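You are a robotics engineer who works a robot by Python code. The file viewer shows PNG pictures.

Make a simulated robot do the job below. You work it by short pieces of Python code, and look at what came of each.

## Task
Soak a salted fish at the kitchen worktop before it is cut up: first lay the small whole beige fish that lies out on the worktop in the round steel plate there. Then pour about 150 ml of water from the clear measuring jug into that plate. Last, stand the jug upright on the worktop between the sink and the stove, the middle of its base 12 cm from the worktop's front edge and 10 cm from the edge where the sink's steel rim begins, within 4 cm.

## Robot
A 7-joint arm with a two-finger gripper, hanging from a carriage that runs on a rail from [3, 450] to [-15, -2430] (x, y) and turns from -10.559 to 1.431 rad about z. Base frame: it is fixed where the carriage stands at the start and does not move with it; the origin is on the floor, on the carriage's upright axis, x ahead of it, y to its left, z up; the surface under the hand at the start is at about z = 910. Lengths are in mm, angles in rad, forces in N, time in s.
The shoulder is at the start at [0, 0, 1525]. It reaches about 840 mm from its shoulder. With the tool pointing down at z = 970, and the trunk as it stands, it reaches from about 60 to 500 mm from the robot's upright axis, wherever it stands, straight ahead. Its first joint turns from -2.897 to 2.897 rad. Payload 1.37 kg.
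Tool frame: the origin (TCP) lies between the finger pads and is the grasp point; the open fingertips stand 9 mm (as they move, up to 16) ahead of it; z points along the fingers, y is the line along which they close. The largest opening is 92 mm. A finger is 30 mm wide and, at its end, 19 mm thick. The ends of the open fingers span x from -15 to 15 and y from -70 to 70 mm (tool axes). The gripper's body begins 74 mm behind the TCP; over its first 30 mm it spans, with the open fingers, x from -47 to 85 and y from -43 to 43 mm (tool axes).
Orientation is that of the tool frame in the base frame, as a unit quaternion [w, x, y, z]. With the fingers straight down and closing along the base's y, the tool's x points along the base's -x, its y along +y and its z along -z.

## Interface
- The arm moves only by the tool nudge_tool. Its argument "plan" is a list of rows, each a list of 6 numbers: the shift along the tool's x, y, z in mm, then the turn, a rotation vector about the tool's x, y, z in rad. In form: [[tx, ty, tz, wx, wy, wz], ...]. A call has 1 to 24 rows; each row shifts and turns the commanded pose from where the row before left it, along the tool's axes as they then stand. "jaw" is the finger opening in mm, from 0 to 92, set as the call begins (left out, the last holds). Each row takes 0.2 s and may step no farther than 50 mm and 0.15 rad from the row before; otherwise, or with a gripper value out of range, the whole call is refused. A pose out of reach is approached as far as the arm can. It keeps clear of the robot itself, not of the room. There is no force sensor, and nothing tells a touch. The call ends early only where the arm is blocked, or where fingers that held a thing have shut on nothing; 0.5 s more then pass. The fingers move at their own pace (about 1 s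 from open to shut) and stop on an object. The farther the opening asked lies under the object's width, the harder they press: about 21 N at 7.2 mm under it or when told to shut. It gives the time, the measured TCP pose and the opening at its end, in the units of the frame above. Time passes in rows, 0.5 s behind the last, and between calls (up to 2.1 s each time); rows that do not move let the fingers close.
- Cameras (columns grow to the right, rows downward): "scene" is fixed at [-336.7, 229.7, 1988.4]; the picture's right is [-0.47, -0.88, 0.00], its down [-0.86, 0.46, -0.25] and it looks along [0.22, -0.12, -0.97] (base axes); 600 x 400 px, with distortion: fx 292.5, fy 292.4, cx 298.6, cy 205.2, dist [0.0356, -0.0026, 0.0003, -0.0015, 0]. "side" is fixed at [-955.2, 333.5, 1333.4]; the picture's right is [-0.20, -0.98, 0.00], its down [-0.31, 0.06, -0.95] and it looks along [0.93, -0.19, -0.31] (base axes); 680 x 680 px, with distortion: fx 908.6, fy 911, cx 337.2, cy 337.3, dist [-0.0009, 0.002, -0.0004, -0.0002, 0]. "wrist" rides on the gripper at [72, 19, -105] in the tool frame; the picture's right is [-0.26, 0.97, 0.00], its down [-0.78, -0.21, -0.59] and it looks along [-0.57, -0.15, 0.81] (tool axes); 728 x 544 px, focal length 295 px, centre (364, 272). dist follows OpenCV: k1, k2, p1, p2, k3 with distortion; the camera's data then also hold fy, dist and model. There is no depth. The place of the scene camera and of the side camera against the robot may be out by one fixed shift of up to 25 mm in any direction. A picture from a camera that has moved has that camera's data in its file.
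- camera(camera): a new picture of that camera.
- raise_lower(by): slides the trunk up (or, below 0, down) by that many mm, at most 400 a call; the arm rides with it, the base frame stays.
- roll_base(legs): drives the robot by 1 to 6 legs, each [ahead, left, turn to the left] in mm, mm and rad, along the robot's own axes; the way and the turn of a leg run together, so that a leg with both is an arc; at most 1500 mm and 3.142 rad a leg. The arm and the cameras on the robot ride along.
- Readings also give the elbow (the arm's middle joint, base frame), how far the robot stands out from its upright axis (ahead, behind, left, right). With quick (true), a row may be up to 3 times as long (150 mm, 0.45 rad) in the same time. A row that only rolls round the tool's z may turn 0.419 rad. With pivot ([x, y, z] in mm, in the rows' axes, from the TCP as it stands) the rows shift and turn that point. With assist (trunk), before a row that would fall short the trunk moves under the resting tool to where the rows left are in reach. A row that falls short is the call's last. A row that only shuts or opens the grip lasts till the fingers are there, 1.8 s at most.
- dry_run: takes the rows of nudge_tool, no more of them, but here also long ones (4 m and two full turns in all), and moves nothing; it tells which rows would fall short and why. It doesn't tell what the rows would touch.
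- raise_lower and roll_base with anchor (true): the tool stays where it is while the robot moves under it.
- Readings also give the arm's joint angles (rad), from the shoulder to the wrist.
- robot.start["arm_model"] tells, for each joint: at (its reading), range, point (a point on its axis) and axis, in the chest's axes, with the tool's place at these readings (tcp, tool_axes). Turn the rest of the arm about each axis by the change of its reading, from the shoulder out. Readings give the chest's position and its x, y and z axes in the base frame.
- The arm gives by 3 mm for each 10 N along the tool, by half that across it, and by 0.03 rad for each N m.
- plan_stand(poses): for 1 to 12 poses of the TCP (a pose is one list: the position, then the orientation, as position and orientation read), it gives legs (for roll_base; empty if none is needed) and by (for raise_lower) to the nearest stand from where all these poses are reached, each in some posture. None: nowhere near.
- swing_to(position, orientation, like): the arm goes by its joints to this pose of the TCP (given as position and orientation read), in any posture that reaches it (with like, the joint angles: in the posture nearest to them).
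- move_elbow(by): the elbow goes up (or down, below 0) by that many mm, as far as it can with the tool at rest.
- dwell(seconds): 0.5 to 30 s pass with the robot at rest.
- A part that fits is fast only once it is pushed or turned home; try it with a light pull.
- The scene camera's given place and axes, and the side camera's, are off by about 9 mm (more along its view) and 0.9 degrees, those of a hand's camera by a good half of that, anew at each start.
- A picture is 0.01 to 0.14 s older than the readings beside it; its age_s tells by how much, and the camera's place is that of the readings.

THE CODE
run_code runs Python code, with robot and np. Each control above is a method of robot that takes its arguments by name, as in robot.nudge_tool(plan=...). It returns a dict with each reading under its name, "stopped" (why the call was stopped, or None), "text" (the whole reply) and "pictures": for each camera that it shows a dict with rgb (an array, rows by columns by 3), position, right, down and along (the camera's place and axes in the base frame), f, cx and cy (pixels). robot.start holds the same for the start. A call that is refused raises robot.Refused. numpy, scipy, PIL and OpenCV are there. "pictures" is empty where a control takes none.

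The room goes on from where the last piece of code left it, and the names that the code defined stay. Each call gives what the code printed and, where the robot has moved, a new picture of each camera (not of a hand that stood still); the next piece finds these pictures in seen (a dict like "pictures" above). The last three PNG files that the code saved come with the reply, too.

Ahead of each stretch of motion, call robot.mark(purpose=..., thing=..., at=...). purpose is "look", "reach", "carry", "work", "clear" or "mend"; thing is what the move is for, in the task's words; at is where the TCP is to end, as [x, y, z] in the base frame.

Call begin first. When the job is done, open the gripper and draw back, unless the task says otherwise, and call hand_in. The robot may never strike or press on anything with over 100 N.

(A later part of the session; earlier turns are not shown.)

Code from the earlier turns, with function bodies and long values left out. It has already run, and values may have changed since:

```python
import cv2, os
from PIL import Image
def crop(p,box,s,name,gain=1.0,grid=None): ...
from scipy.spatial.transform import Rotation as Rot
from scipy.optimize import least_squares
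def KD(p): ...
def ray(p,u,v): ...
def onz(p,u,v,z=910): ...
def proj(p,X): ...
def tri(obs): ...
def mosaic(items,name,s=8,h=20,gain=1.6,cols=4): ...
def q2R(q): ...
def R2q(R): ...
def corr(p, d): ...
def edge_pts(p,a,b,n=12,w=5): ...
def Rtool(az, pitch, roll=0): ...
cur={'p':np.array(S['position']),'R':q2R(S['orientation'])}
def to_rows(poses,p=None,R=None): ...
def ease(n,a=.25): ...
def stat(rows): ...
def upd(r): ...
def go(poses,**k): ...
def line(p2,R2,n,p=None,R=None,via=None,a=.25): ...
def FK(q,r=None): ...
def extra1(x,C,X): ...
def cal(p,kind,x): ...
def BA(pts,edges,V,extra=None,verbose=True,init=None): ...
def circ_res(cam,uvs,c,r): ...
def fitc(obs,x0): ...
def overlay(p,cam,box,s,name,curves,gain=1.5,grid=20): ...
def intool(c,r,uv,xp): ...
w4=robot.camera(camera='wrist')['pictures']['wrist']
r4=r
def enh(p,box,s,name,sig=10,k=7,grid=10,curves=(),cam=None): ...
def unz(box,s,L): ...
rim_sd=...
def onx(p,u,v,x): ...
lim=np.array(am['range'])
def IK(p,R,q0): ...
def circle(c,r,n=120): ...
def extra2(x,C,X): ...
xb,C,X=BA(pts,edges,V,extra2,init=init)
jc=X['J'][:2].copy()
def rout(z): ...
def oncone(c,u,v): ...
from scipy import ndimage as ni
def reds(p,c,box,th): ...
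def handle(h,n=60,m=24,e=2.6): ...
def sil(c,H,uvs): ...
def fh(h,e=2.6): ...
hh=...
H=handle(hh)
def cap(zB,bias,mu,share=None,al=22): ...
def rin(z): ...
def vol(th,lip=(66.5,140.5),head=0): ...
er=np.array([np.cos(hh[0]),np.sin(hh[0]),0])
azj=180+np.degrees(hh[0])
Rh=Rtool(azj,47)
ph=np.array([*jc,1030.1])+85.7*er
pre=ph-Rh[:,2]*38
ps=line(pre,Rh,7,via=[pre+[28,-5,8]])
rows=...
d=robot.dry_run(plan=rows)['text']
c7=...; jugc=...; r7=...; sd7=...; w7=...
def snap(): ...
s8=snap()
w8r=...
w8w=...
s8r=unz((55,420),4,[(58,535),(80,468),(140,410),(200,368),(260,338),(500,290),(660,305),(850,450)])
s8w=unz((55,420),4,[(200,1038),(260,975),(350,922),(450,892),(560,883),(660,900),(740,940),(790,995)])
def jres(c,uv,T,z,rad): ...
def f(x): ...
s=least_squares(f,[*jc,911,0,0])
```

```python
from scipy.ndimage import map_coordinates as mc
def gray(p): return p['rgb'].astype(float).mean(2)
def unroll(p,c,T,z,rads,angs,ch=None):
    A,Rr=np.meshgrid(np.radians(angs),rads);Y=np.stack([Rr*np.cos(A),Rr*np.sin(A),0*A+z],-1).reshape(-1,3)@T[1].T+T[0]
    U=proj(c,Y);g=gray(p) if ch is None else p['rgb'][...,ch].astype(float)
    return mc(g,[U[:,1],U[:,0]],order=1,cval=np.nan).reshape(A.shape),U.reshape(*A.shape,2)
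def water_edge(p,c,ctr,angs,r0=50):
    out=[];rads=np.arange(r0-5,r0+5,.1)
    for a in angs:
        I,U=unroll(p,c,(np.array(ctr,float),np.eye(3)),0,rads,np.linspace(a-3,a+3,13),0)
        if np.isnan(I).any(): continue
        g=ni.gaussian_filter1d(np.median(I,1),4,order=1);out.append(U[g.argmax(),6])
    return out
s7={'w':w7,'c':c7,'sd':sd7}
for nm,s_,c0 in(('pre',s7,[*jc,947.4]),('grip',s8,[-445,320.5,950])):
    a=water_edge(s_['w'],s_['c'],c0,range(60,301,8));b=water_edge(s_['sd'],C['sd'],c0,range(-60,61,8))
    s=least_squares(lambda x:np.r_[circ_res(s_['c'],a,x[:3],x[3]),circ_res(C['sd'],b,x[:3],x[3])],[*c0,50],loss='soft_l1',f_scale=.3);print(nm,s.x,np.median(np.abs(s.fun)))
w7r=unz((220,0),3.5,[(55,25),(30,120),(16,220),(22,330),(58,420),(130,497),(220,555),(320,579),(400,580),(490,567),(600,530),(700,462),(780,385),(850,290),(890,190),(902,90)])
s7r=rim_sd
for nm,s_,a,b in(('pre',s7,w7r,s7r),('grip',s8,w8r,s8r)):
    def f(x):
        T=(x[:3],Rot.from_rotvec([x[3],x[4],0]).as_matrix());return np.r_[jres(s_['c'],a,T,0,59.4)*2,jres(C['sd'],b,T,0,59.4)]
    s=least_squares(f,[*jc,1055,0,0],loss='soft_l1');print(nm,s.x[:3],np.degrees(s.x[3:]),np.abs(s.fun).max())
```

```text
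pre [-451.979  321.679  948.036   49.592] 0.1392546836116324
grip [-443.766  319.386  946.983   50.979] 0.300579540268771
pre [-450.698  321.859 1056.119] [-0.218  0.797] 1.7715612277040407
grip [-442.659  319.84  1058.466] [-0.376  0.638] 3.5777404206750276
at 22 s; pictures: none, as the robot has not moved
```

```python
for nm,s_ in(('pre',s7),('grip',s8)):
    c=s_['c'];w=s_['w']
    U=proj(c,[[-520,89.5,911],[-260,88.5,911]]);e=edge_pts(w,U[0],U[1],5,6);print(nm,'edge',np.array([onz(c,*u,911) for u in e])[:,1])
    g=ni.gaussian_filter(gray(w),.6)
    for y in(220,300,380):
        xs=np.arange(-590,-555,.1);U=proj(c,np.c_[xs,0*xs+y,0*xs+913]);I=mc(g,[U[:,1],U[:,0]],order=1);print('  sink',y,xs[ni.gaussian_filter1d(I,5,order=1).argmin()].round(1),end='')
    xs=np.arange(-285,-255,.1);U=proj(c,np.c_[xs,0*xs+295,0*xs+937.4]);I=mc(g,[U[:,1],U[:,0]],order=1);print('  plate',xs[I.argmax()])
for nm,s_,c0,a in(('pre',s7,[*jc,947.4],w7r),('grip',s8,[-445,320.5,950],w8r)):
    e=water_edge(s_['w'],s_['c'],c0,range(40,321,8))
    s=least_squares(lambda x:circ_res(s_['c'],e,x[:3],49.6),c0,loss='soft_l1',f_scale=.3);print(nm,'water wrist only',s.x,np.median(np.abs(s.fun)))
    s=least_squares(lambda x:circ_res(s_['c'],a,x[:3],59.4),[*jc,1055],loss='soft_l1',f_scale=.3);print(nm,'rim wrist only',s.x,np.abs(s.fun).max())
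mosaic([(sd7,235,146),(s8['sd'],236,188)],'a.png',cols=2)
for r_ in (r7,s8['r']):
    J=FK(r_['joint angles'],r_)[2];print(proj(C['sd'],J[5][0]-93.3*J[5][1]))
```

```text
pre edge [92.245 91.323 90.933 90.352 82.213]
  sink 220 -577.4  sink 300 -576.3  sink 380 -572.3  plate -264.89999999999543
grip edge [87.561 86.876 86.404 86.02  85.917]
  sink 220 -577.4  sink 300 -577.1  sink 380 -577.0  plate -260.8999999999945
pre water wrist only [-451.555  321.663  948.508] 0.2367159110420367
pre rim wrist only [-450.057  321.906 1056.802] 1.1418193960672909
grip water wrist only [-439.871  319.565  954.066] 0.14207091213613765
grip rim wrist only [-441.98   319.874 1059.567] 1.2586438596624987
[[235.396 142.476]]
[[236.784 184.68 ]]
at 22 s; pictures: a.png
```

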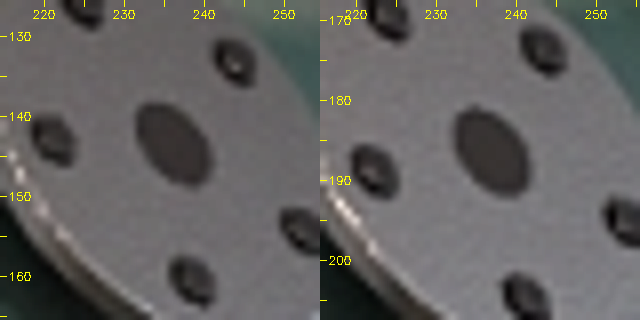

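```python
robot.mark(purpose='carry',thing='clear measuring jug',at=(cur['p']+[0,0,15]).tolist())
r=go(line(cur['p']+[0,0,15],cur['R'],4))
s9=snap()
def pair(a,b,box,s,name,k=7):
    enh(a,box,s,'t.png',10,k,20);A=np.array(Image.open('t.png'));enh(b,box,s,'t.png',10,k,20);B=np.array(Image.open('t.png'));os.remove('t.png');Image.fromarray(np.hstack([A,B])).save(name)
pair(s8['w'],s9['w'],(170,0,530,350),2,'a.png');pair(s8['sd'],s9['sd'],(55,420,285,680),3,'b.png')
```

```text
4 rows; max step 5.0 0.0
time: 24.1
position: [-363.5, 318.6, 1046.0]
orientation: [-0.366, 0.021, 0.93, 0.006]
grip_width: 2.1
joint angles: [-2.3, -0.248, 0.866, 0.988, 0.581, -1.107, 2.213]
elbow: [-54.3, 57.7, 1267.1]
joints allow a turn about the tool's z of: [0.873, -5.236]
trunk travel left (down, up): [-564.0, 96.0]
robot x, y, heading: [2.3, 2.1, 0.002]
stands out: [286.0, 385.0, 361.0, 112.0]
chest position: [0.5, -0.1, 1525.9]
chest axes: [[1.0, 0.0, 0.0001], [0.0, 1.0, -0.0001], [-0.0001, 0.0001, 1.0]]
at 24 s; pictures: scene, wrist, side, a.png, b.png
```

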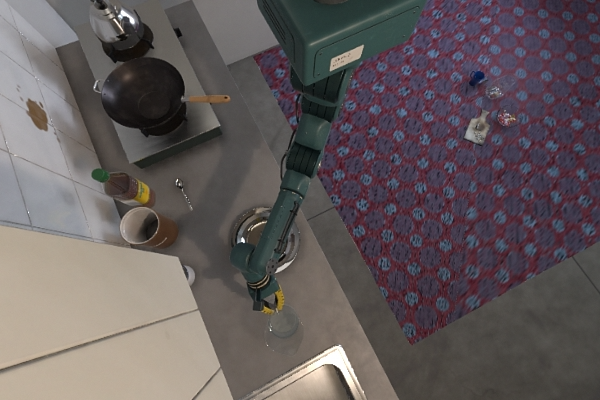

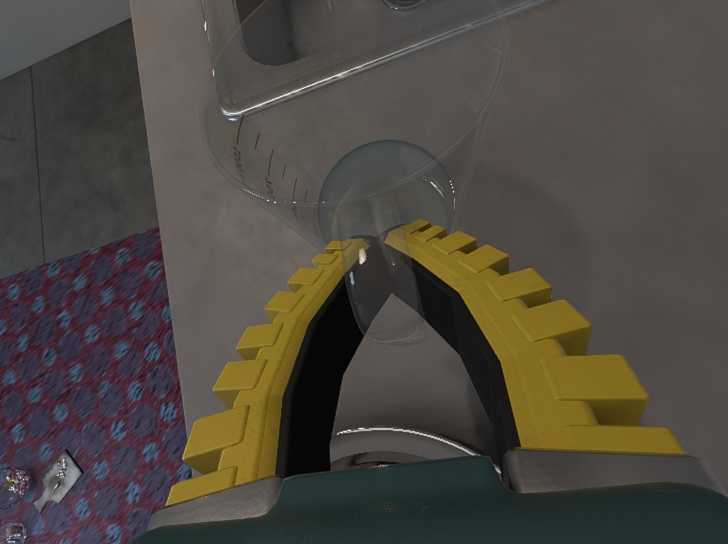

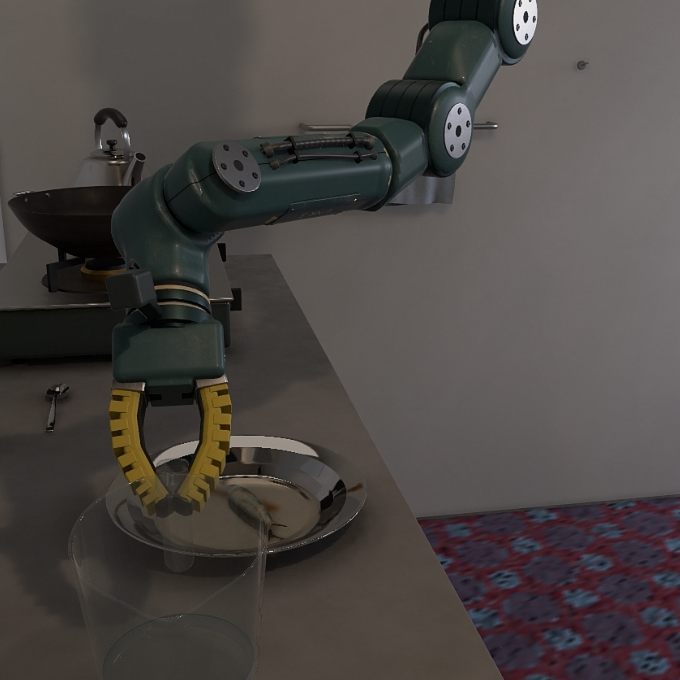

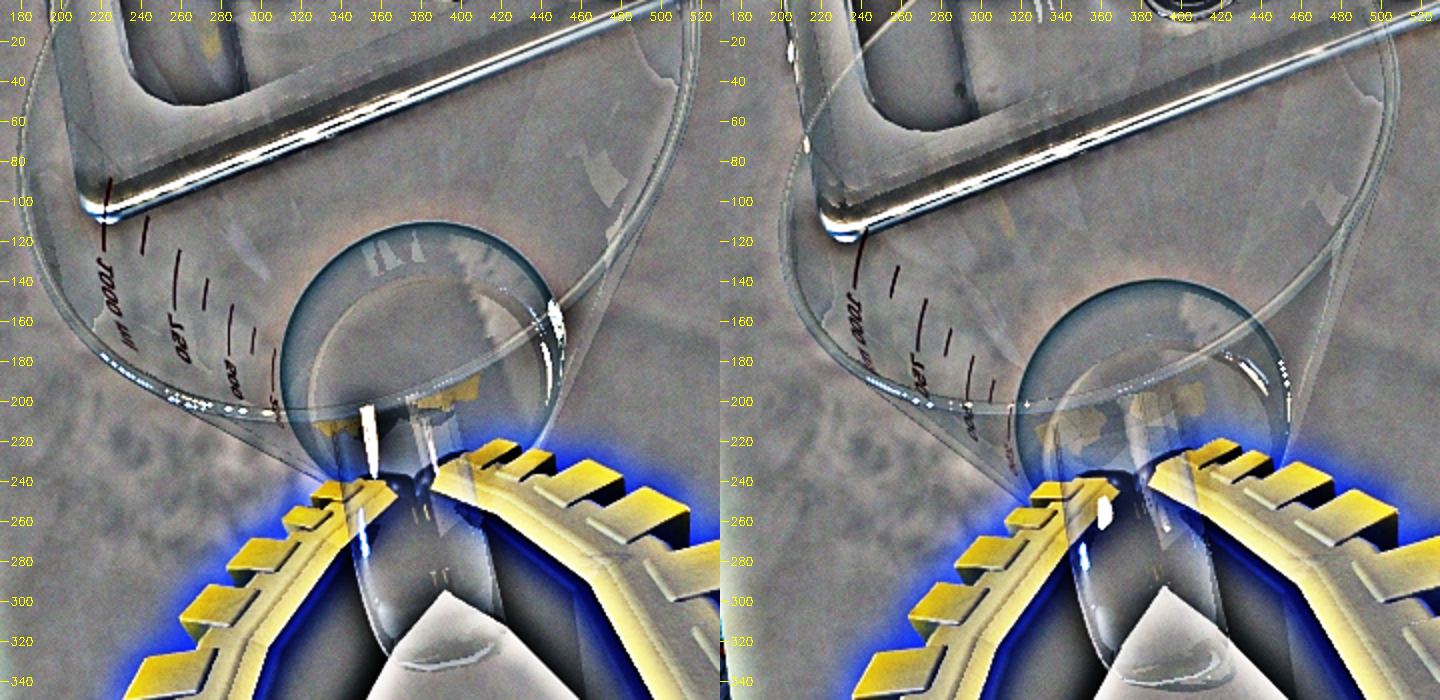

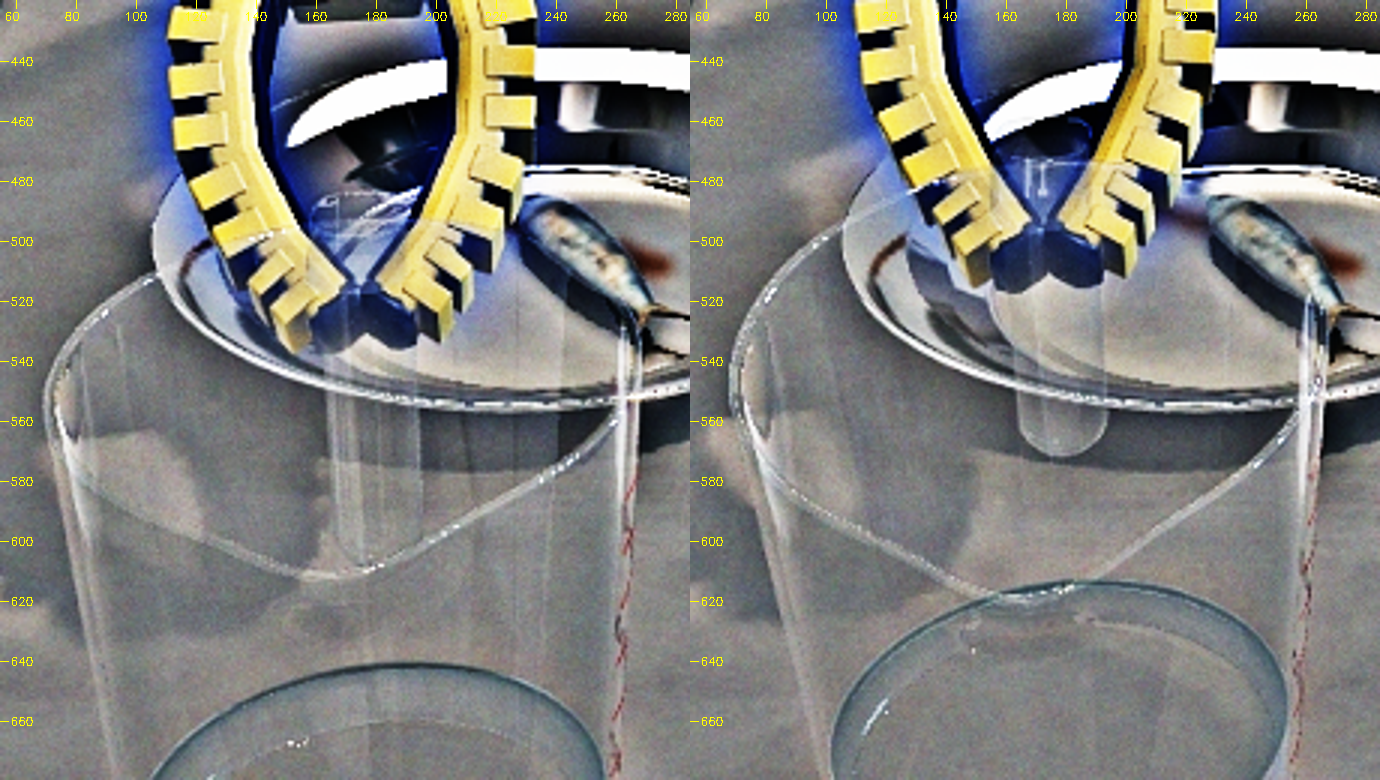

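```python
w9r=unz((170-360,0),2,[(868,3),(830,60),(797,130),(779,220),(785,280),(820,340),(870,385),(940,412),(1020,415),(1100,400),(1180,367),(1250,322),(1320,252),(1370,180),(1397,110),(1395,40)])
s9r=unz((55-230,420),3,[(729,380),(738,330),(770,280),(825,230),(895,195),(1085,159),(1290,265),(1322,320)])
def fitjug(s_,a,b,x0):
    def f(x):
        T=(x[:3],Rot.from_rotvec([x[3],x[4],0]).as_matrix());return np.r_[jres(s_['c'],a,T,144.5,59.4)*2,jres(C['sd'],b,T,144.5,59.4)]
    s=least_squares(f,x0,loss='soft_l1');R=Rot.from_rotvec([*s.x[3:],0]).as_matrix()
    print(s.x[:3],np.degrees(s.x[3:]),np.abs(s.fun).max(),'front edge',s.x[:3]+R@[-47.5,0,0]);return s.x[:3],R
T9=fitjug(s9,w9r,s9r,[-430,320,918,0,-.15])
a=water_edge(s9['w'],s9['c'],[-428,319,956],range(100,261,8));b=water_edge(s9['sd'],C['sd'],[-428,319,956],range(-80,81,8))
s=least_squares(lambda x:np.r_[circ_res(s9['c'],a,x[:3],x[3]),circ_res(C['sd'],b,x[:3],x[3])],[-428,319,956,50],loss='soft_l1',f_scale=.3);print(s.x,np.median(np.abs(s.fun)))
crop(s9['sd'],(130,440,220,525),12,'a.png',2.2,10)
```

```text
[-425.232  324.848  921.171] [ 1.136 -7.225] 3.91912133446656 front edge [-472.355  324.908  915.197]
[-424.157  320.767  956.29    49.728] 0.12020991481300314
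at 24 s; pictures: a.png
```

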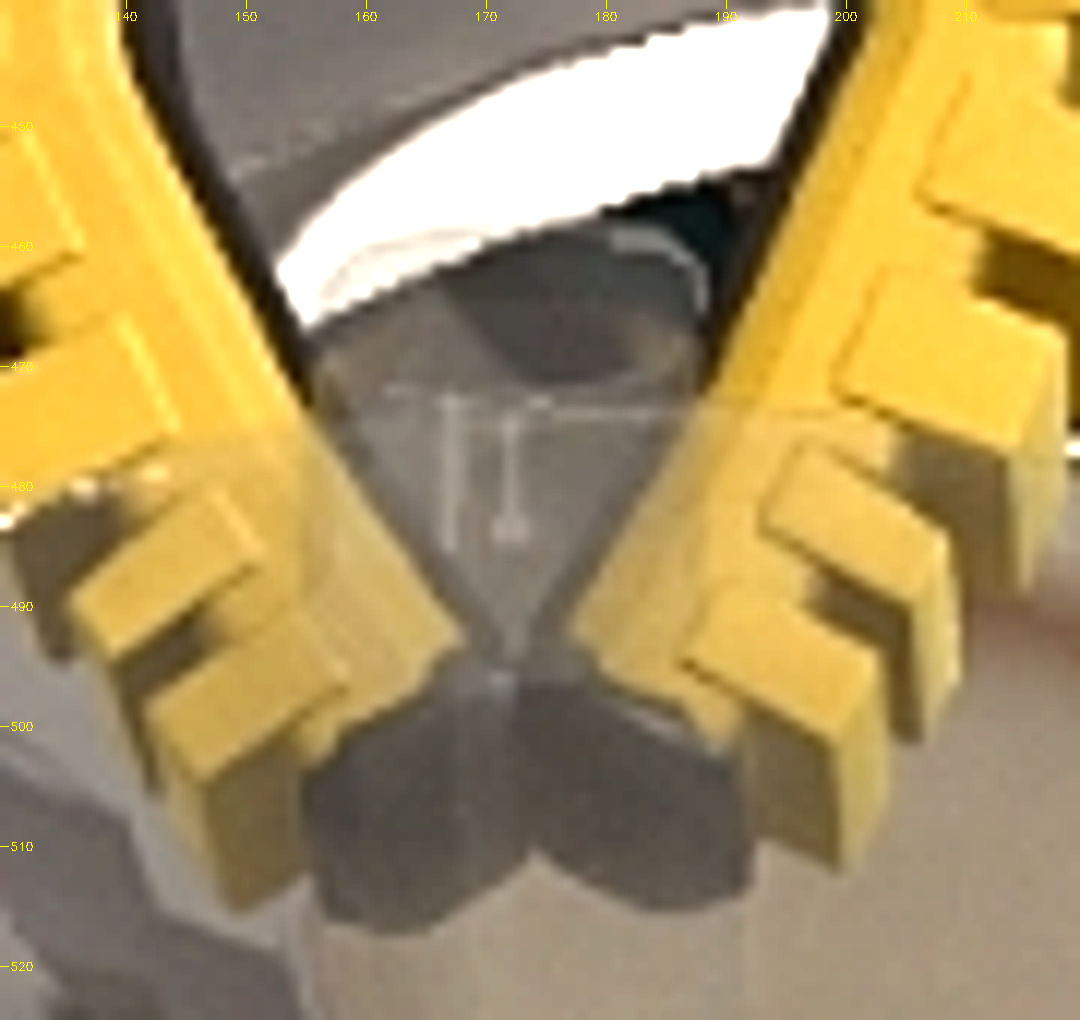

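```python
pb=np.array([-337,317.5,1024.])
robot.mark(purpose='mend',thing='clear measuring jug',at=pb.tolist())
r=go(line(pb,cur['R'],7,via=[(cur['p']+pb)/2+[1.2,0,1.4]]))
r=upd(robot.nudge_tool(plan=[[0]*6],jaw=34))
s10=snap()
def fitwater(s_,c0,aw,asd,n=2):
    for i in range(n):
        a=water_edge(s_['w'],s_['c'],c0,aw);b=water_edge(s_['sd'],C['sd'],c0,asd)
        s=least_squares(lambda x:np.r_[circ_res(s_['c'],a,x[:3],x[3]),circ_res(C['sd'],b,x[:3],x[3])],[*c0,50],loss='soft_l1',f_scale=.3);c0=s.x[:3]
    print(s.x,np.median(np.abs(s.fun)));return s.x
wc=fitwater(s10,[-419,321,948],range(70,291,8),range(-70,71,8))
jc=wc[:2].copy();H=handle(hh)
jugc=[(circle([*jc,948],50),(255,0,0)),(circle([*jc,1056],59.4),(255,0,255))]
enh(s10['w'],(180,0,520,350),3.2,'a.png',10,7,20,jugc+[(H[::6].reshape(-1,3),(255,0,0))],s10['c'])
enh(s10['sd'],(55,420,285,680),4,'b.png',10,7,20,jugc+[(H[::6].reshape(-1,3),(255,0,0))],C['sd'])
```

```text
7 rows; max step 6.5 0.0
time: 25.8
position: [-337.4, 316.7, 1023.5]
orientation: [-0.368, 0.021, 0.93, 0.006]
grip_width: 0.0
joint angles: [-2.244, -0.283, 0.838, 0.997, 0.621, -1.093, 2.128]
elbow: [-46.2, 52.8, 1261.0]
joints allow a turn about the tool's z of: [0.873, -5.061]
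trunk travel left (down, up): [-564.0, 96.0]
robot x, y, heading: [2.3, 2.1, 0.002]
stands out: [286.0, 359.0, 358.0, 117.0]
chest position: [0.4, -0.2, 1525.9]
chest axes: [[1.0, 0.0, 0.0001], [0.0, 1.0, -0.0001], [-0.0001, 0.0001, 1.0]]
time: 26.6
position: [-337.5, 316.9, 1023.8]
orientation: [-0.368, 0.021, 0.93, 0.006]
grip_width: 35.1
joint angles: [-2.246, -0.283, 0.84, 0.997, 0.621, -1.093, 2.129]
elbow: [-46.2, 52.8, 1261.0]
joints allow a turn about the tool's z of: [0.873, -5.061]
trunk travel left (down, up): [-564.0, 96.0]
robot x, y, heading: [2.3, 2.1, 0.002]
stands out: [286.0, 362.0, 360.0, 117.0]
chest position: [0.4, -0.1, 1525.9]
chest axes: [[1.0, 0.0, 0.0], [0.0, 1.0, 0.0], [0.0, 0.0, 1.0]]
[-412.724  319.915  947.021   49.891] 0.15639322881895268
at 27 s; pictures: scene, wrist, side, a.png, b.png
```

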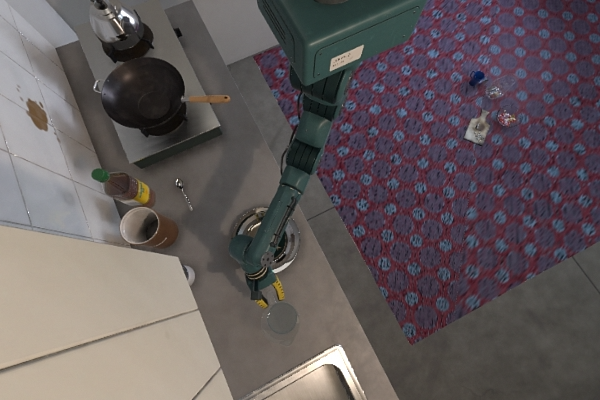

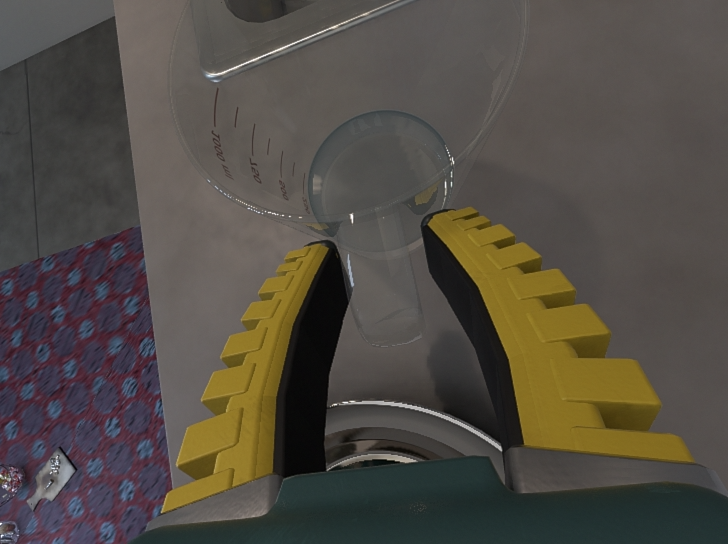

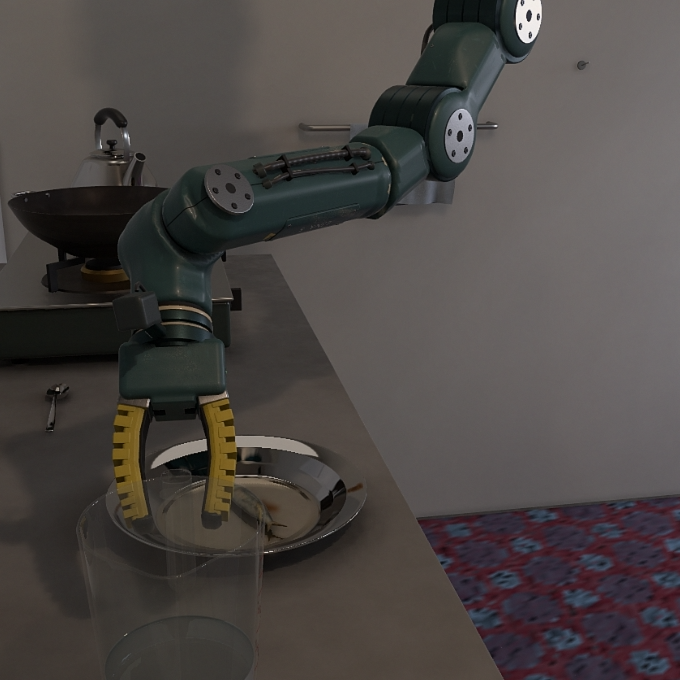

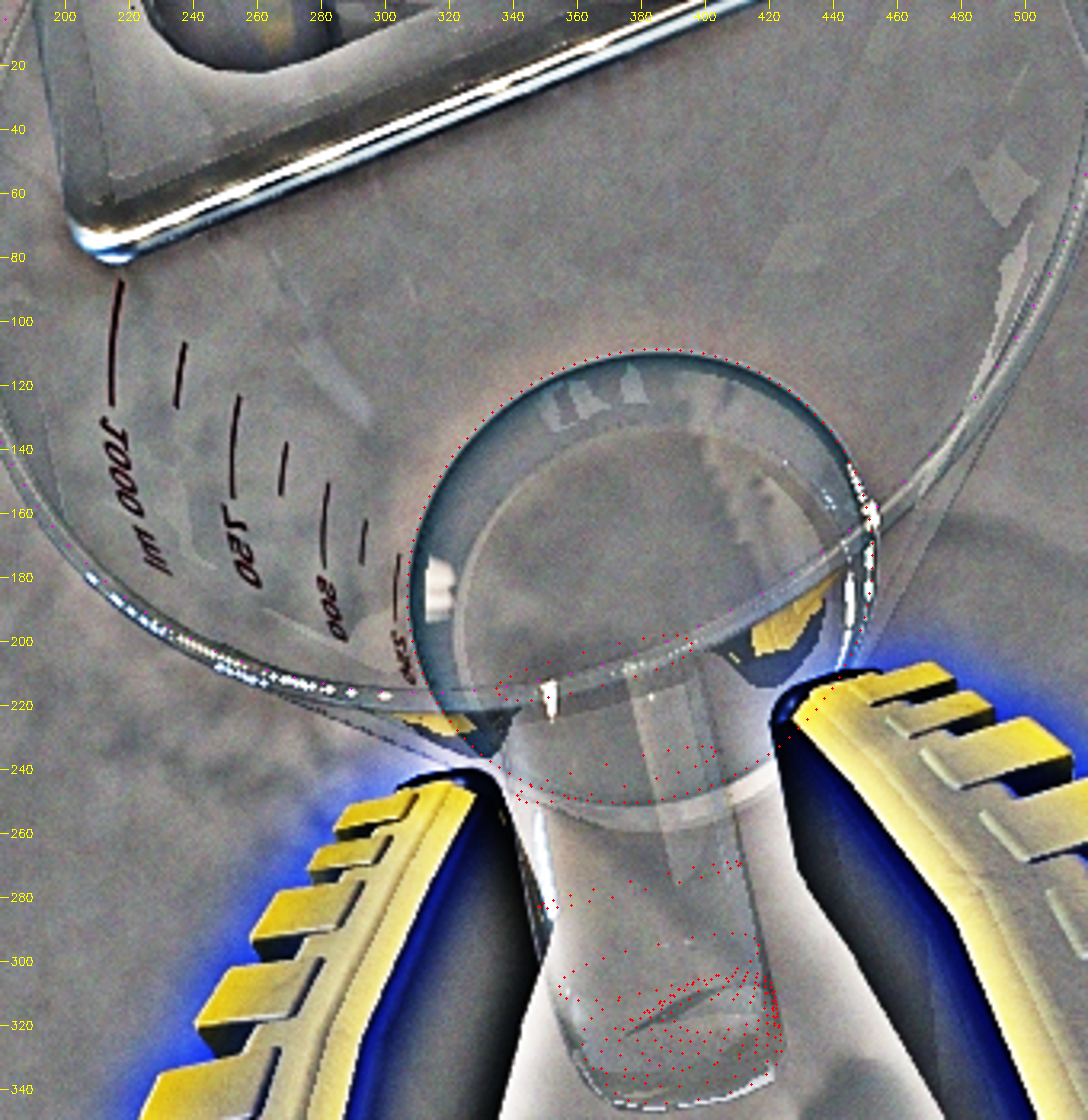

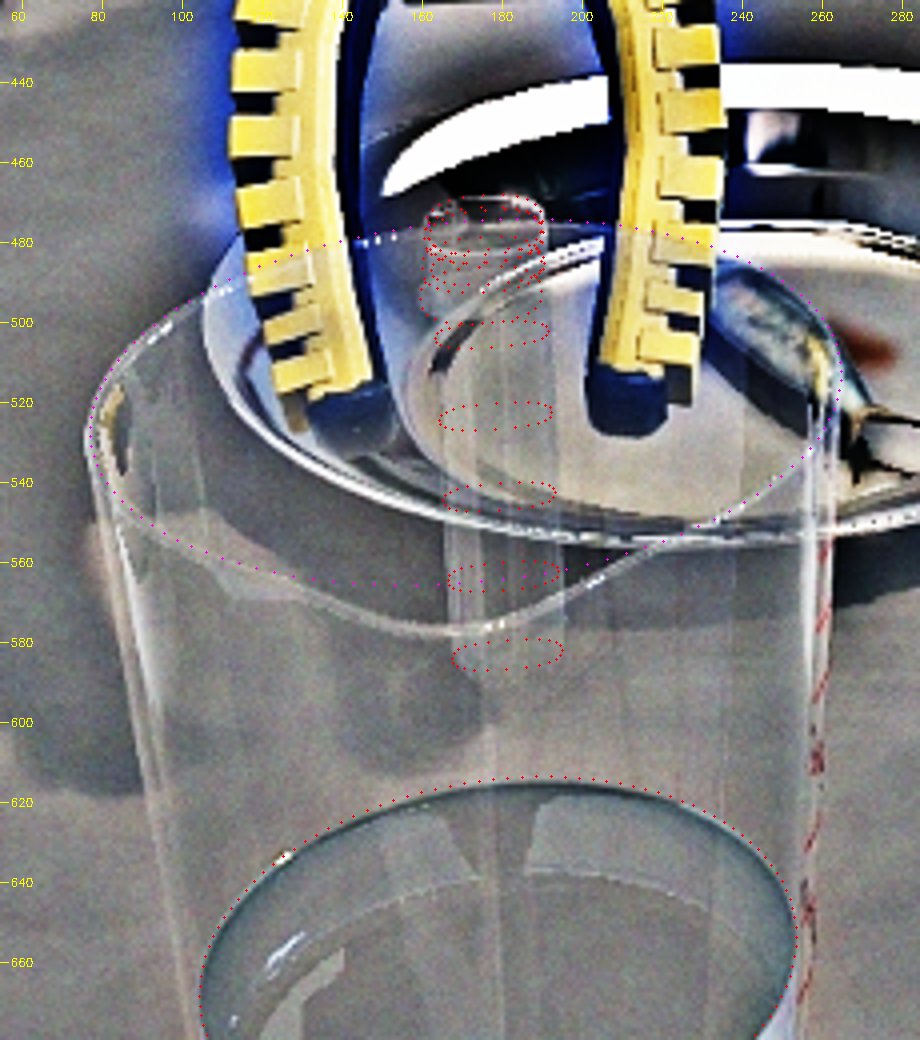

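```python
Rs=Rtool(azj-90,2,2.8);bar=np.array([*jc,1005])+96*er;gs=bar-6.5*Rs[:,2]+1*er;pres=gs-55*Rs[:,2]
print(gs,pres)
pA=cur['p']-cur['R'][:,2]*58
def track(ps,q,show=1):
    for i,(p_,R_) in enumerate(ps):
        q,e=IK(p_,R_,q);J=FK(q)[2]
        if show and i%show==0: print(p_.round(),q,round(e,1),J[5][0].round(),(J[5][0]-93*J[5][1]).round())
    return q
q0=np.array(cur['r']['joint angles'])
psA=line(pA,cur['R'],4);psB=line(pres,Rs,18,pA,cur['R'],via=[[-275,260,1075]]);psC=line(gs,Rs,3,pres,Rs)
q=track(psA+psB+psC,q0)
print(robot.dry_run(plan=to_rows(psA[-1:]+psB+psC))['text'])
print(IK(gs,Rs,np.array([-2.8,.2,.2,.7,1.5,1.4,1.])))
print(robot.plan_stand(poses=[gs.tolist()+R2q(Rs),pres.tolist()+R2q(Rs)])['text'])
```

```text
[-316.071  309.456 1005.227] [-318.32   254.535 1007.146]
[-331.  317. 1031.] [-2.23  -0.31   0.86   1.024  0.622 -1.117  2.128] 0.0 [-178.  311. 1193.] [-238.  264. 1248.]
[-318.  316. 1045.] [-2.201 -0.366  0.903  1.08   0.622 -1.169  2.13 ] 0.0 [-165.  310. 1208.] [-225.  264. 1262.]
[-304.  316. 1059.] [-2.171 -0.417  0.942  1.134  0.624 -1.221  2.13 ] 0.0 [-152.  310. 1222.] [-212.  263. 1276.]
[-298.  315. 1066.] [-2.155 -0.441  0.961  1.159  0.626 -1.248  2.129] 0.0 [-145.  309. 1229.] [-205.  263. 1283.]
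[-298.  315. 1066.] [-2.158 -0.455  0.963  1.171  0.623 -1.231  2.137] 0.0 [-144.  306. 1228.] [-204.  259. 1282.]
[-297.  312. 1067.] [-2.17  -0.498  0.967  1.204  0.613 -1.181  2.163] 0.0 [-141.  295. 1226.] [-201.  248. 1279.]
[-295.  308. 1067.] [-2.193 -0.566  0.969  1.254  0.592 -1.092  2.21 ] 0.0 [-137.  278. 1222.] [-197.  229. 1273.]
[-293.  302. 1067.] [-2.239 -0.651  0.965  1.314  0.549 -0.955  2.29 ] 0.0 [-133.  253. 1215.] [-194.  202. 1263.]
[-291.  295. 1067.] [-2.322 -0.744  0.952  1.361  0.451 -0.753  2.437] 0.0 [-132.  221. 1204.] [-193.  164. 1245.]
[-290.  287. 1065.] [-2.44  -0.809  0.926  1.36   0.241 -0.528  2.71 ] 0.0 [-134.  190. 1191.] [-194.  123. 1213.]
[-290.  280. 1061.] [-2.514 -0.907  1.05   1.185  0.006 -0.297  3.002] 8.1 [-133.  171. 1176.] [-188.   96. 1177.]
[-291.  274. 1057.] [-2.358 -1.148  1.658  0.651  1.896  0.024  1.091] 11.0 [-151.  124. 1142.] [-155.  170. 1223.]
[-293.  268. 1051.] [-2.461 -1.106  1.526  0.797  1.901  0.206  1.17 ] 0.0 [-165.  109. 1141.] [-170.  152. 1223.]
[-296.  264. 1045.] [-2.647 -0.966  1.293  0.932  1.732  0.479  1.439] 0.0 [-183.   88. 1122.] [-201.  115. 1209.]
[-299.  261. 1039.] [-2.789 -0.825  1.155  0.921  1.646  0.717  1.611] 0.0 [-204.   70. 1102.] [-228.   87. 1190.]
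[-303.  259. 1032.] [-2.862 -0.494  0.53   1.333  1.708  0.907  1.553] 0.5 [-226.   56. 1083.] [-240.   74. 1173.]
[-307.  257. 1026.] [-2.862 -0.096 -0.186  1.703  1.728  0.985  1.553] 11.3 [-242.   60. 1074.] [-251.   77. 1165.]
[-311.  256. 1019.] [-2.862 -0.011 -0.221  1.628  1.705  1.059  1.641] 23.6 [-258.   66. 1066.] [-270.   82. 1157.]
[-314.  255. 1014.] [-2.862  0.055 -0.221  1.537  1.688  1.128  1.718] 33.1 [-274.   71. 1060.] [-289.   87. 1150.]
[-316.  255. 1010.] [-2.862  0.111 -0.221  1.455  1.678  1.184  1.779] 39.7 [-287.   76. 1054.] [-304.   91. 1145.]
[-318.  255. 1008.] [-2.862  0.151 -0.221  1.397  1.672  1.222  1.821] 43.6 [-296.   79. 1051.] [-315.   94. 1141.]
[-318.  255. 1007.] [-2.862  0.165 -0.221  1.375  1.67   1.235  1.835] 44.8 [-299.   80. 1050.] [-319.   95. 1139.]
[-318.  270. 1007.] [-2.862  0.217 -0.222  1.275  1.621  1.26   1.897] 35.4 [-306.   85. 1040.] [-331.   97. 1129.]
[-317.  294. 1006.] [-2.862  0.303 -0.222  1.106  1.554  1.298  1.996] 19.8 [-315.   91. 1027.] [-349.  100. 1113.]
[-316.  309. 1005.] [-2.862  0.372 -0.223  0.969  1.513  1.324  2.072] 8.7 [-320.   96. 1019.] [-361.  102. 1102.]
would fall short: row 8, 9, 10, 11, 12, 13, 14, 15, 16, 17, 18, 19, 20, 21, 22 (row 8: joint 7 at its end (1 is at the shoulder); short by 4.0 mm and 0.052 rad; another posture of the arm reaches the last pose; with assist the robot looks for a place from which the rows are in reach)
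(array([-2.862,  0.358, -0.194,  0.955,  1.513,  1.324,  2.072]), np.float64(8.726687433220093))
legs: [[-0.4, -68.0, 0.0]]
by: -200.0
at 27 s; pictures: scene, wrist, side
```

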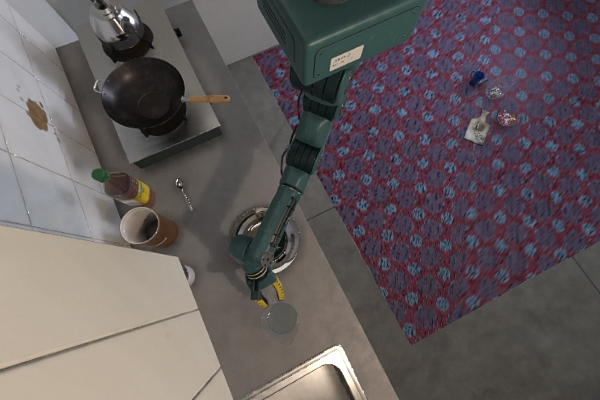

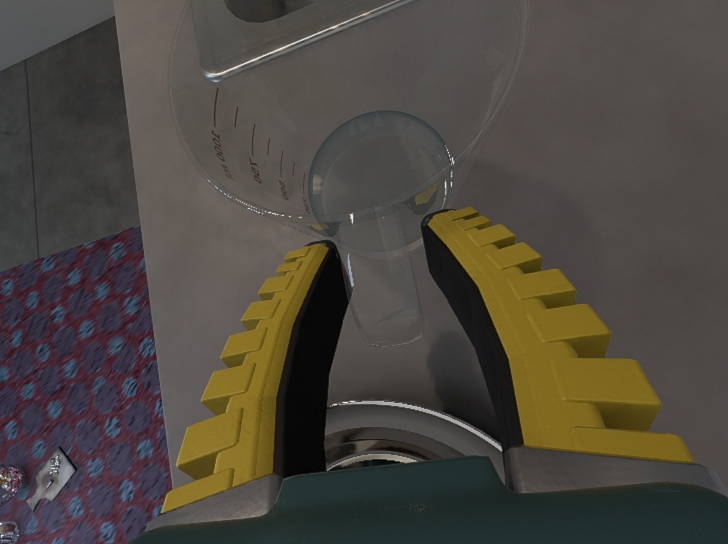

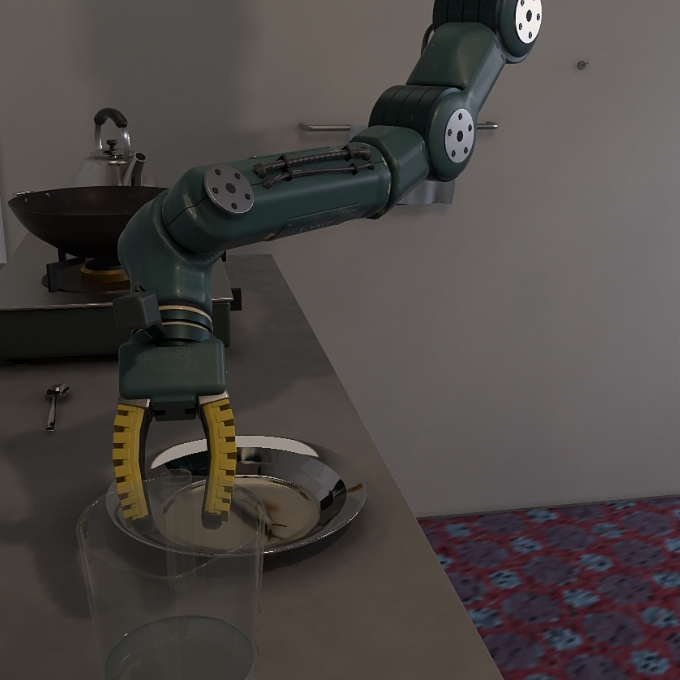

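```python
rr0=dict(cur['r'])
def stand(yb,dz):
    r_=dict(rr0);r_['chest position']=[0.4+yb*.00625,yb,1525.9+dz];return r_
def IK2(p,R,q0,r_,w=2):
    q0=np.clip(q0,lim[:,0]+1e-3,lim[:,1]-1e-3)
    def f(q):
        a,B,_=FK(q,r_);return np.r_[a-p,200*Rot.from_matrix(B.T@R).as_rotvec(),w*(q-q0),.3*(q[2]-.6),.3*(q[3]-1.3)]
    s=least_squares(f,q0,bounds=(lim[:,0],lim[:,1]));return s.x,np.abs(s.fun[:6]).max()
# jug frame: origin base centre, x to the spout, z up
def Rjug(az,tilt): return (Rot.from_euler('z',az,degrees=True)*Rot.from_euler('y',tilt,degrees=True)).as_matrix()
Rj0=Rjug(azj,0);pj0=np.array([*jc,911.]);G=(Rj0.T@(gs-pj0),Rj0.T@Rs);LIP=np.array([68,0,143.])
def tool_from_jug(pj,Rj): return pj+Rj@G[0],Rj@G[1]
def tool_from_lip(lp,az,tilt):
    Rj=Rjug(az,tilt);return tool_from_jug(np.array(lp)-Rj@LIP,Rj)
for yb,dz,azp in[(-150,-100,180),(-200,-100,180),(-200,-130,180),(-250,-130,180),(-200,-100,195)]:
    r_=stand(yb,dz);print(yb,dz,azp);q=np.array([-2.5,0,.5,.9,1.4,1.2,2.])
    for nm,(p_,R_) in [('pre',(pres,Rs)),('grasp',(gs,Rs)),('lift',(gs+[0,0,60],Rs)),('t30',tool_from_lip([-140,275,1070],azp,30)),('t70',tool_from_lip([-125,275,980],azp,70)),('fin',tool_from_jug(np.array([-473,211,911.]),Rjug(185,0))),('back',tool_from_jug(np.array([-470,140,925.]),Rjug(185,0)))]:
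        q,e=IK2(p_,R_,q,r_);J=FK(q,r_)[2];print('  ',nm,q,round(e,1),J[3][0].round(),J[5][0].round(),(-93*J[5][1]).round())
```

```text
-150 -100 180
   pre [-2.64  -0.049  0.571  0.9    1.536  1.11   1.769] 0.0 [ -89. -102. 1153.] [-328.   32. 1015.] [-14.   4.  92.]
   grasp [-2.524  0.115  0.473  0.796  1.491  0.998  1.82 ] 0.0 [-109.  -73. 1161.] [-325.   87. 1013.] [-18.   4.  91.]
   lift [-2.504 -0.064  0.686  0.963  1.623  0.975  1.579] 0.0 [ -88.  -85. 1164.] [-325.   87. 1073.] [ 4.  3. 93.]
   t30 [-1.538 -1.152  1.243  1.466  1.262 -0.02   1.404] 2.1 [  -4. -243. 1210.] [  24.   46. 1114.] [-28.   2.  89.]
   t70 [-1.664 -1.152  1.232  1.506  1.764  0.129  0.205] 0.5 [   8. -245. 1210.] [ -30.   46. 1120.] [18.  0. 91.]
   fin [-2.77   0.02   0.481  0.924  1.538  1.111  1.766] 0.1 [-102. -111. 1150.] [-356.   -9. 1013.] [-14.   2.  92.]
   back [-2.862  0.149 -0.187  1.675  1.688  1.166  1.515] 17.8 [ -51. -136. 1115.] [-338.  -60. 1039.] [ 9.  9. 92.]
-200 -100 180
   pre [-2.536  0.097  0.497  0.795  1.497  1.009  1.813] 0.0 [-109. -125. 1161.] [-328.   32. 1015.] [-18.   4.  91.]
   grasp [-2.438  0.334  0.323  0.666  1.423  0.922  1.906] 0.0 [-134.  -88. 1176.] [-325.   87. 1013.] [-26.   4.  89.]
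   lift [-2.414  0.105  0.602  0.841  1.597  0.884  1.621] 0.0 [-109. -104. 1175.] [-325.   87. 1073.] [-0.  3. 93.]
   t30 [-1.573 -1.047  1.447  1.132  1.153  0.021  1.515] 0.1 [  -1. -242. 1218.] [  23.   46. 1117.] [-38.   3.  85.]
   t70 [-1.778 -1.137  1.658  0.943  1.201  0.257  0.782] 0.1 [   6. -233. 1243.] [ -30.   46. 1121.] [-35.   2.  86.]
   fin [-2.666  0.098  0.623  0.602  1.457  1.017  1.89 ] 0.1 [-129. -134. 1177.] [-356.   -9. 1013.] [-25.   1.  90.]
   back [-2.819 -0.138  0.789  0.755  1.537  1.161  1.784] 0.0 [ -96. -168. 1169.] [-353.  -80. 1027.] [-15.   2.  92.]
-200 -130 180
   pre [-2.526 -0.004  0.618  0.879  1.562  0.995  1.69 ] 0.0 [ -97. -132. 1133.] [-328.   32. 1015.] [-6.  3. 93.]
   grasp [-2.426  0.197  0.487  0.76   1.514  0.897  1.754] 0.0 [-119.  -98. 1144.] [-325.   87. 1013.] [-12.   4.  92.]
   lift [-2.404  0.032  0.711  0.893  1.67   0.88   1.506] 0.0 [-102. -108. 1149.] [-325.   87. 1073.] [11.  3. 92.]
   t30 [-1.554 -1.152  1.602  1.107  1.203 -0.005  1.464] 3.2 [  -2. -243. 1207.] [  25.   47. 1112.] [-33.   2.  87.]
   t70 [-1.609 -1.152  1.578  1.165  1.921  0.078  0.047] 1.2 [   1. -246. 1205.] [ -31.   46. 1119.] [32. -1. 87.]
   fin [-2.652  0.006  0.646  0.818  1.548  0.993  1.717] 0.1 [-110. -142. 1137.] [-356.   -9. 1013.] [-9.  2. 93.]
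   back [-2.81  -0.19   0.759  0.974  1.597  1.151  1.634] 0.0 [ -80. -173. 1130.] [-353.  -80. 1027.] [-2.  3. 93.]
-250 -130 180
   pre [-2.437  0.175  0.519  0.755  1.52   0.908  1.747] 0.0 [-118. -150. 1145.] [-328.   32. 1015.] [-12.   4.  92.]
   grasp [-2.356  0.47   0.276  0.616  1.427  0.837  1.87 ] 0.0 [-144. -107. 1166.] [-325.   87. 1013.] [-23.   4.  90.]
   lift [-2.33   0.237  0.59   0.756  1.631  0.801  1.569] 0.0 [-122. -123. 1165.] [-325.   87. 1073.] [ 5.  3. 93.]
   t30 [-1.56  -0.922  1.658  0.816  1.19   0.002  1.477] 2.6 [  -1. -244. 1210.] [  25.   46. 1113.] [-35.   2.  86.]
   t70 [-1.62  -0.933  1.658  0.859  1.816  0.086  0.152] 0.8 [  -1. -246. 1210.] [ -30.   46. 1120.] [23. -0. 90.]
   fin [-2.556  0.156  0.583  0.684  1.499  0.9    1.78 ] 0.1 [-130. -164. 1150.] [-356.   -9. 1013.] [-15.   2.  92.]
   back [-2.691 -0.106  0.755  0.869  1.58   1.032  1.661] 0.0 [ -96. -204. 1138.] [-353.  -80. 1027.] [-4.  3. 93.]
-200 -100 195
   pre [-2.536  0.097  0.497  0.795  1.497  1.009  1.813] 0.0 [-109. -125. 1161.] [-328.   32. 1015.] [-18.   4.  91.]
   grasp [-2.438  0.334  0.323  0.666  1.423  0.922  1.906] 0.0 [-134.  -88. 1176.] [-325.   87. 1013.] [-26.   4.  89.]
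   lift [-2.414  0.105  0.602  0.841  1.597  0.884  1.621] 0.0 [-109. -104. 1175.] [-325.   87. 1073.] [-0.  3. 93.]
   t30 [-1.396 -0.538  0.858  1.425  1.139 -0.464  1.559] 0.1 [  -0. -198. 1155.] [  77.   96. 1117.] [-41.  -8.  83.]
   t70 [-1.622 -0.62   0.831  1.515  0.821 -0.244  1.161] 0.0 [   0. -224. 1154.] [  26.   78. 1121.] [-63. -14.  67.]
   fin [-2.658  0.156  0.354  0.902  1.511  1.001  1.785] 0.1 [-117. -139. 1153.] [-356.   -9. 1013.] [-16.   2.  92.]
   back [-2.813 -0.045  0.464  1.083  1.579  1.153  1.679] 0.0 [ -85. -171. 1142.] [-353.  -80. 1027.] [-6.  3. 93.]
at 27 s; pictures: none, as the robot has not moved
```

```python
yb,dz,azp=-190,-90,158
r_=stand(yb,dz);q=np.array([-2.5,0,.5,.9,1.4,1.2,2.])
for nm,(p_,R_) in [('pre',(pres,Rs)),('grasp',(gs,Rs)),('lift',(gs+[0,0,60],Rs)),('t0',tool_from_lip([-230,300,1110],165,0)),('t30',tool_from_lip([-140,280,1070],azp,30)),('t70',tool_from_lip([-125,275,980],azp,70)),('t78',tool_from_lip([-125,275,970],azp,78)),('fin',tool_from_jug(np.array([-473,211,911.]),Rjug(182,0))),('back',tool_from_jug(np.array([-470,160,925.]),Rjug(182,0)))]:
    q,e=IK2(p_,R_,q,r_);J=FK(q,r_)[2];print('  ',nm,q,round(e,1),J[3][0].round(),J[5][0].round(),(-93*J[5][1]).round())
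    if nm=='pre': qpre=q.copy()
ru=stand(yb,0)
for back in ([39,-2,42],[60,-2,50],[100,0,60]):
    qa,e=IK2(cur['p']+back,cur['R'],q0,stand(0,0));print(back,qa)
    print(np.array([FK(qa+(qpre-qa)*s,ru)[0] for s in np.linspace(0,1,9)]).round().T)
```

```text
pre [-2.559  0.103  0.471  0.786  1.485  1.034  1.845] 0.0 [-109. -118. 1169.] [-328.   32. 1015.] [-21.   4.  91.]
   grasp [-2.459  0.339  0.296  0.657  1.409  0.946  1.939] 0.0 [-135.  -81. 1184.] [-325.   87. 1013.] [-29.   4.  88.]
   lift [-2.434  0.095  0.582  0.849  1.58   0.904  1.649] 0.0 [-107.  -99. 1181.] [-325.   87. 1073.] [-3.  3. 93.]
   t0 [-2.077 -0.624  0.78   1.426  1.633  0.77   1.567] 0.0 [  15. -218. 1161.] [-130.   36. 1069.] [ 6.  2. 93.]
   t30 [-1.898 -0.972  1.015  1.589  1.684  0.734  0.97 ] 0.0 [  27. -272. 1194.] [ -75.    6. 1117.] [12. -2. 92.]
   t70 [-2.067 -0.886  1.134  1.396  1.642  0.916  0.297] 0.0 [  22. -233. 1195.] [-123.   27. 1121.] [ 9. -3. 93.]
   t78 [-2.118 -0.83   1.148  1.335  1.637  0.968  0.153] 0.0 [  16. -218. 1194.] [-142.   34. 1123.] [ 9. -3. 92.]
   fin [-2.707  0.205  0.342  0.81   1.502  1.105  1.842] 0.1 [-130. -130. 1168.] [-368.  -15. 1013.] [-21.   2.  91.]
   back [-2.815  0.03   0.452  0.962  1.56   1.208  1.741] 0.0 [-103. -155. 1158.] [-365.  -66. 1027.] [-11.   3.  92.]
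[39, -2, 42] [-2.157 -0.437  0.951  1.167  0.625 -1.247  2.132]
[[-300. -351. -388. -409. -414. -404. -383. -354. -318.]
 [ 125.  153.  181.  209.  234.  255.  268.  268.  255.]
 [1066. 1081. 1101. 1120. 1132. 1136. 1130. 1116. 1097.]]
[60, -2, 50] [-2.102 -0.485  0.975  1.218  0.64  -1.301  2.103]
[[-279. -332. -372. -395. -403. -397. -378. -351. -318.]
 [ 125.  156.  185.  213.  239.  259.  270.  270.  255.]
 [1074. 1088. 1106. 1124. 1135. 1138. 1131. 1116. 1097.]]
[100, 0, 60] [-1.986 -0.545  1.002  1.285  0.674 -1.399  2.031]
[[-239. -296. -340. -368. -381. -381. -368. -346. -318.]
 [ 127.  163.  195.  225.  250.  268.  277.  274.  255.]
 [1084. 1095. 1112. 1128. 1138. 1140. 1132. 1117. 1097.]]
at 27 s; pictures: none, as the robot has not moved
```

```python
yb,dz=-190,-100
qpre,e=IK2(pres,Rs,qpre,stand(yb,dz))
robot.mark(purpose='mend',thing='clear measuring jug',at=gs.tolist())
r=go(line(cur['p']-cur['R'][:,2]*68,cur['R'],4))
r=upd(robot.roll_base(legs=[[-1.2,yb,0]]))
if not r['stopped']:
    r=upd(robot.swing_to(position=(pres-[0,0,dz]).tolist(),orientation=R2q(Rs),like=qpre.tolist()))
```

```text
4 rows; max step 22.7 0.0
time: 27.9
position: [-292.1, 313.2, 1072.4]
orientation: [-0.368, 0.021, 0.93, 0.007]
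grip_width: 35.1
joint angles: [-2.142, -0.473, 0.984, 1.19, 0.625, -1.274, 2.131]
elbow: [-19.9, 29.2, 1264.3]
joints allow a turn about the tool's z of: [0.873, -5.061]
trunk travel left (down, up): [-564.0, 96.0]
robot x, y, heading: [2.3, 2.1, 0.002]
stands out: [286.0, 315.0, 357.0, 142.0]
chest position: [0.4, -0.1, 1525.9]
chest axes: [[1.0, 0.0, 0.0], [0.0, 1.0, 0.0], [0.0, 0.0, 1.0]]
time: 29.6
position: [-291.7, 123.8, 1073.4]
orientation: [-0.367, 0.022, 0.93, 0.007]
grip_width: 35.1
joint angles: [-2.142, -0.473, 0.984, 1.19, 0.625, -1.274, 2.131]
elbow: [-18.3, -159.1, 1264.7]
trunk travel left (down, up): [-564.0, 96.0]
robot x, y, heading: [-0.6, -192.5, -0.005]
stands out: [286.0, 315.0, 357.0, 142.0]
chest position: [-0.1, -189.5, 1524.8]
chest axes: [[1.0, -0.0032, 0.0], [0.0032, 1.0, 0.0], [0.0, 0.0, 1.0]]
time: 32.7
position: [-317.0, 253.4, 1106.4]
orientation: [-0.493, 0.531, 0.486, 0.489]
grip_width: 35.1
joint angles: [-2.557, 0.037, 0.593, 0.756, 1.497, 1.025, 1.815]
elbow: [-106.0, -121.2, 1263.7]
trunk travel left (down, up): [-564.0, 96.0]
robot x, y, heading: [-1.7, -195.2, -0.002]
stands out: [286.0, 385.0, 463.0, 94.0]
chest position: [-1.3, -190.9, 1523.0]
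chest axes: [[1.0, -0.0033, -0.0001], [0.0033, 1.0, 0.0], [0.0001, 0.0, 1.0]]
at 33 s; pictures: scene, wrist, side
```

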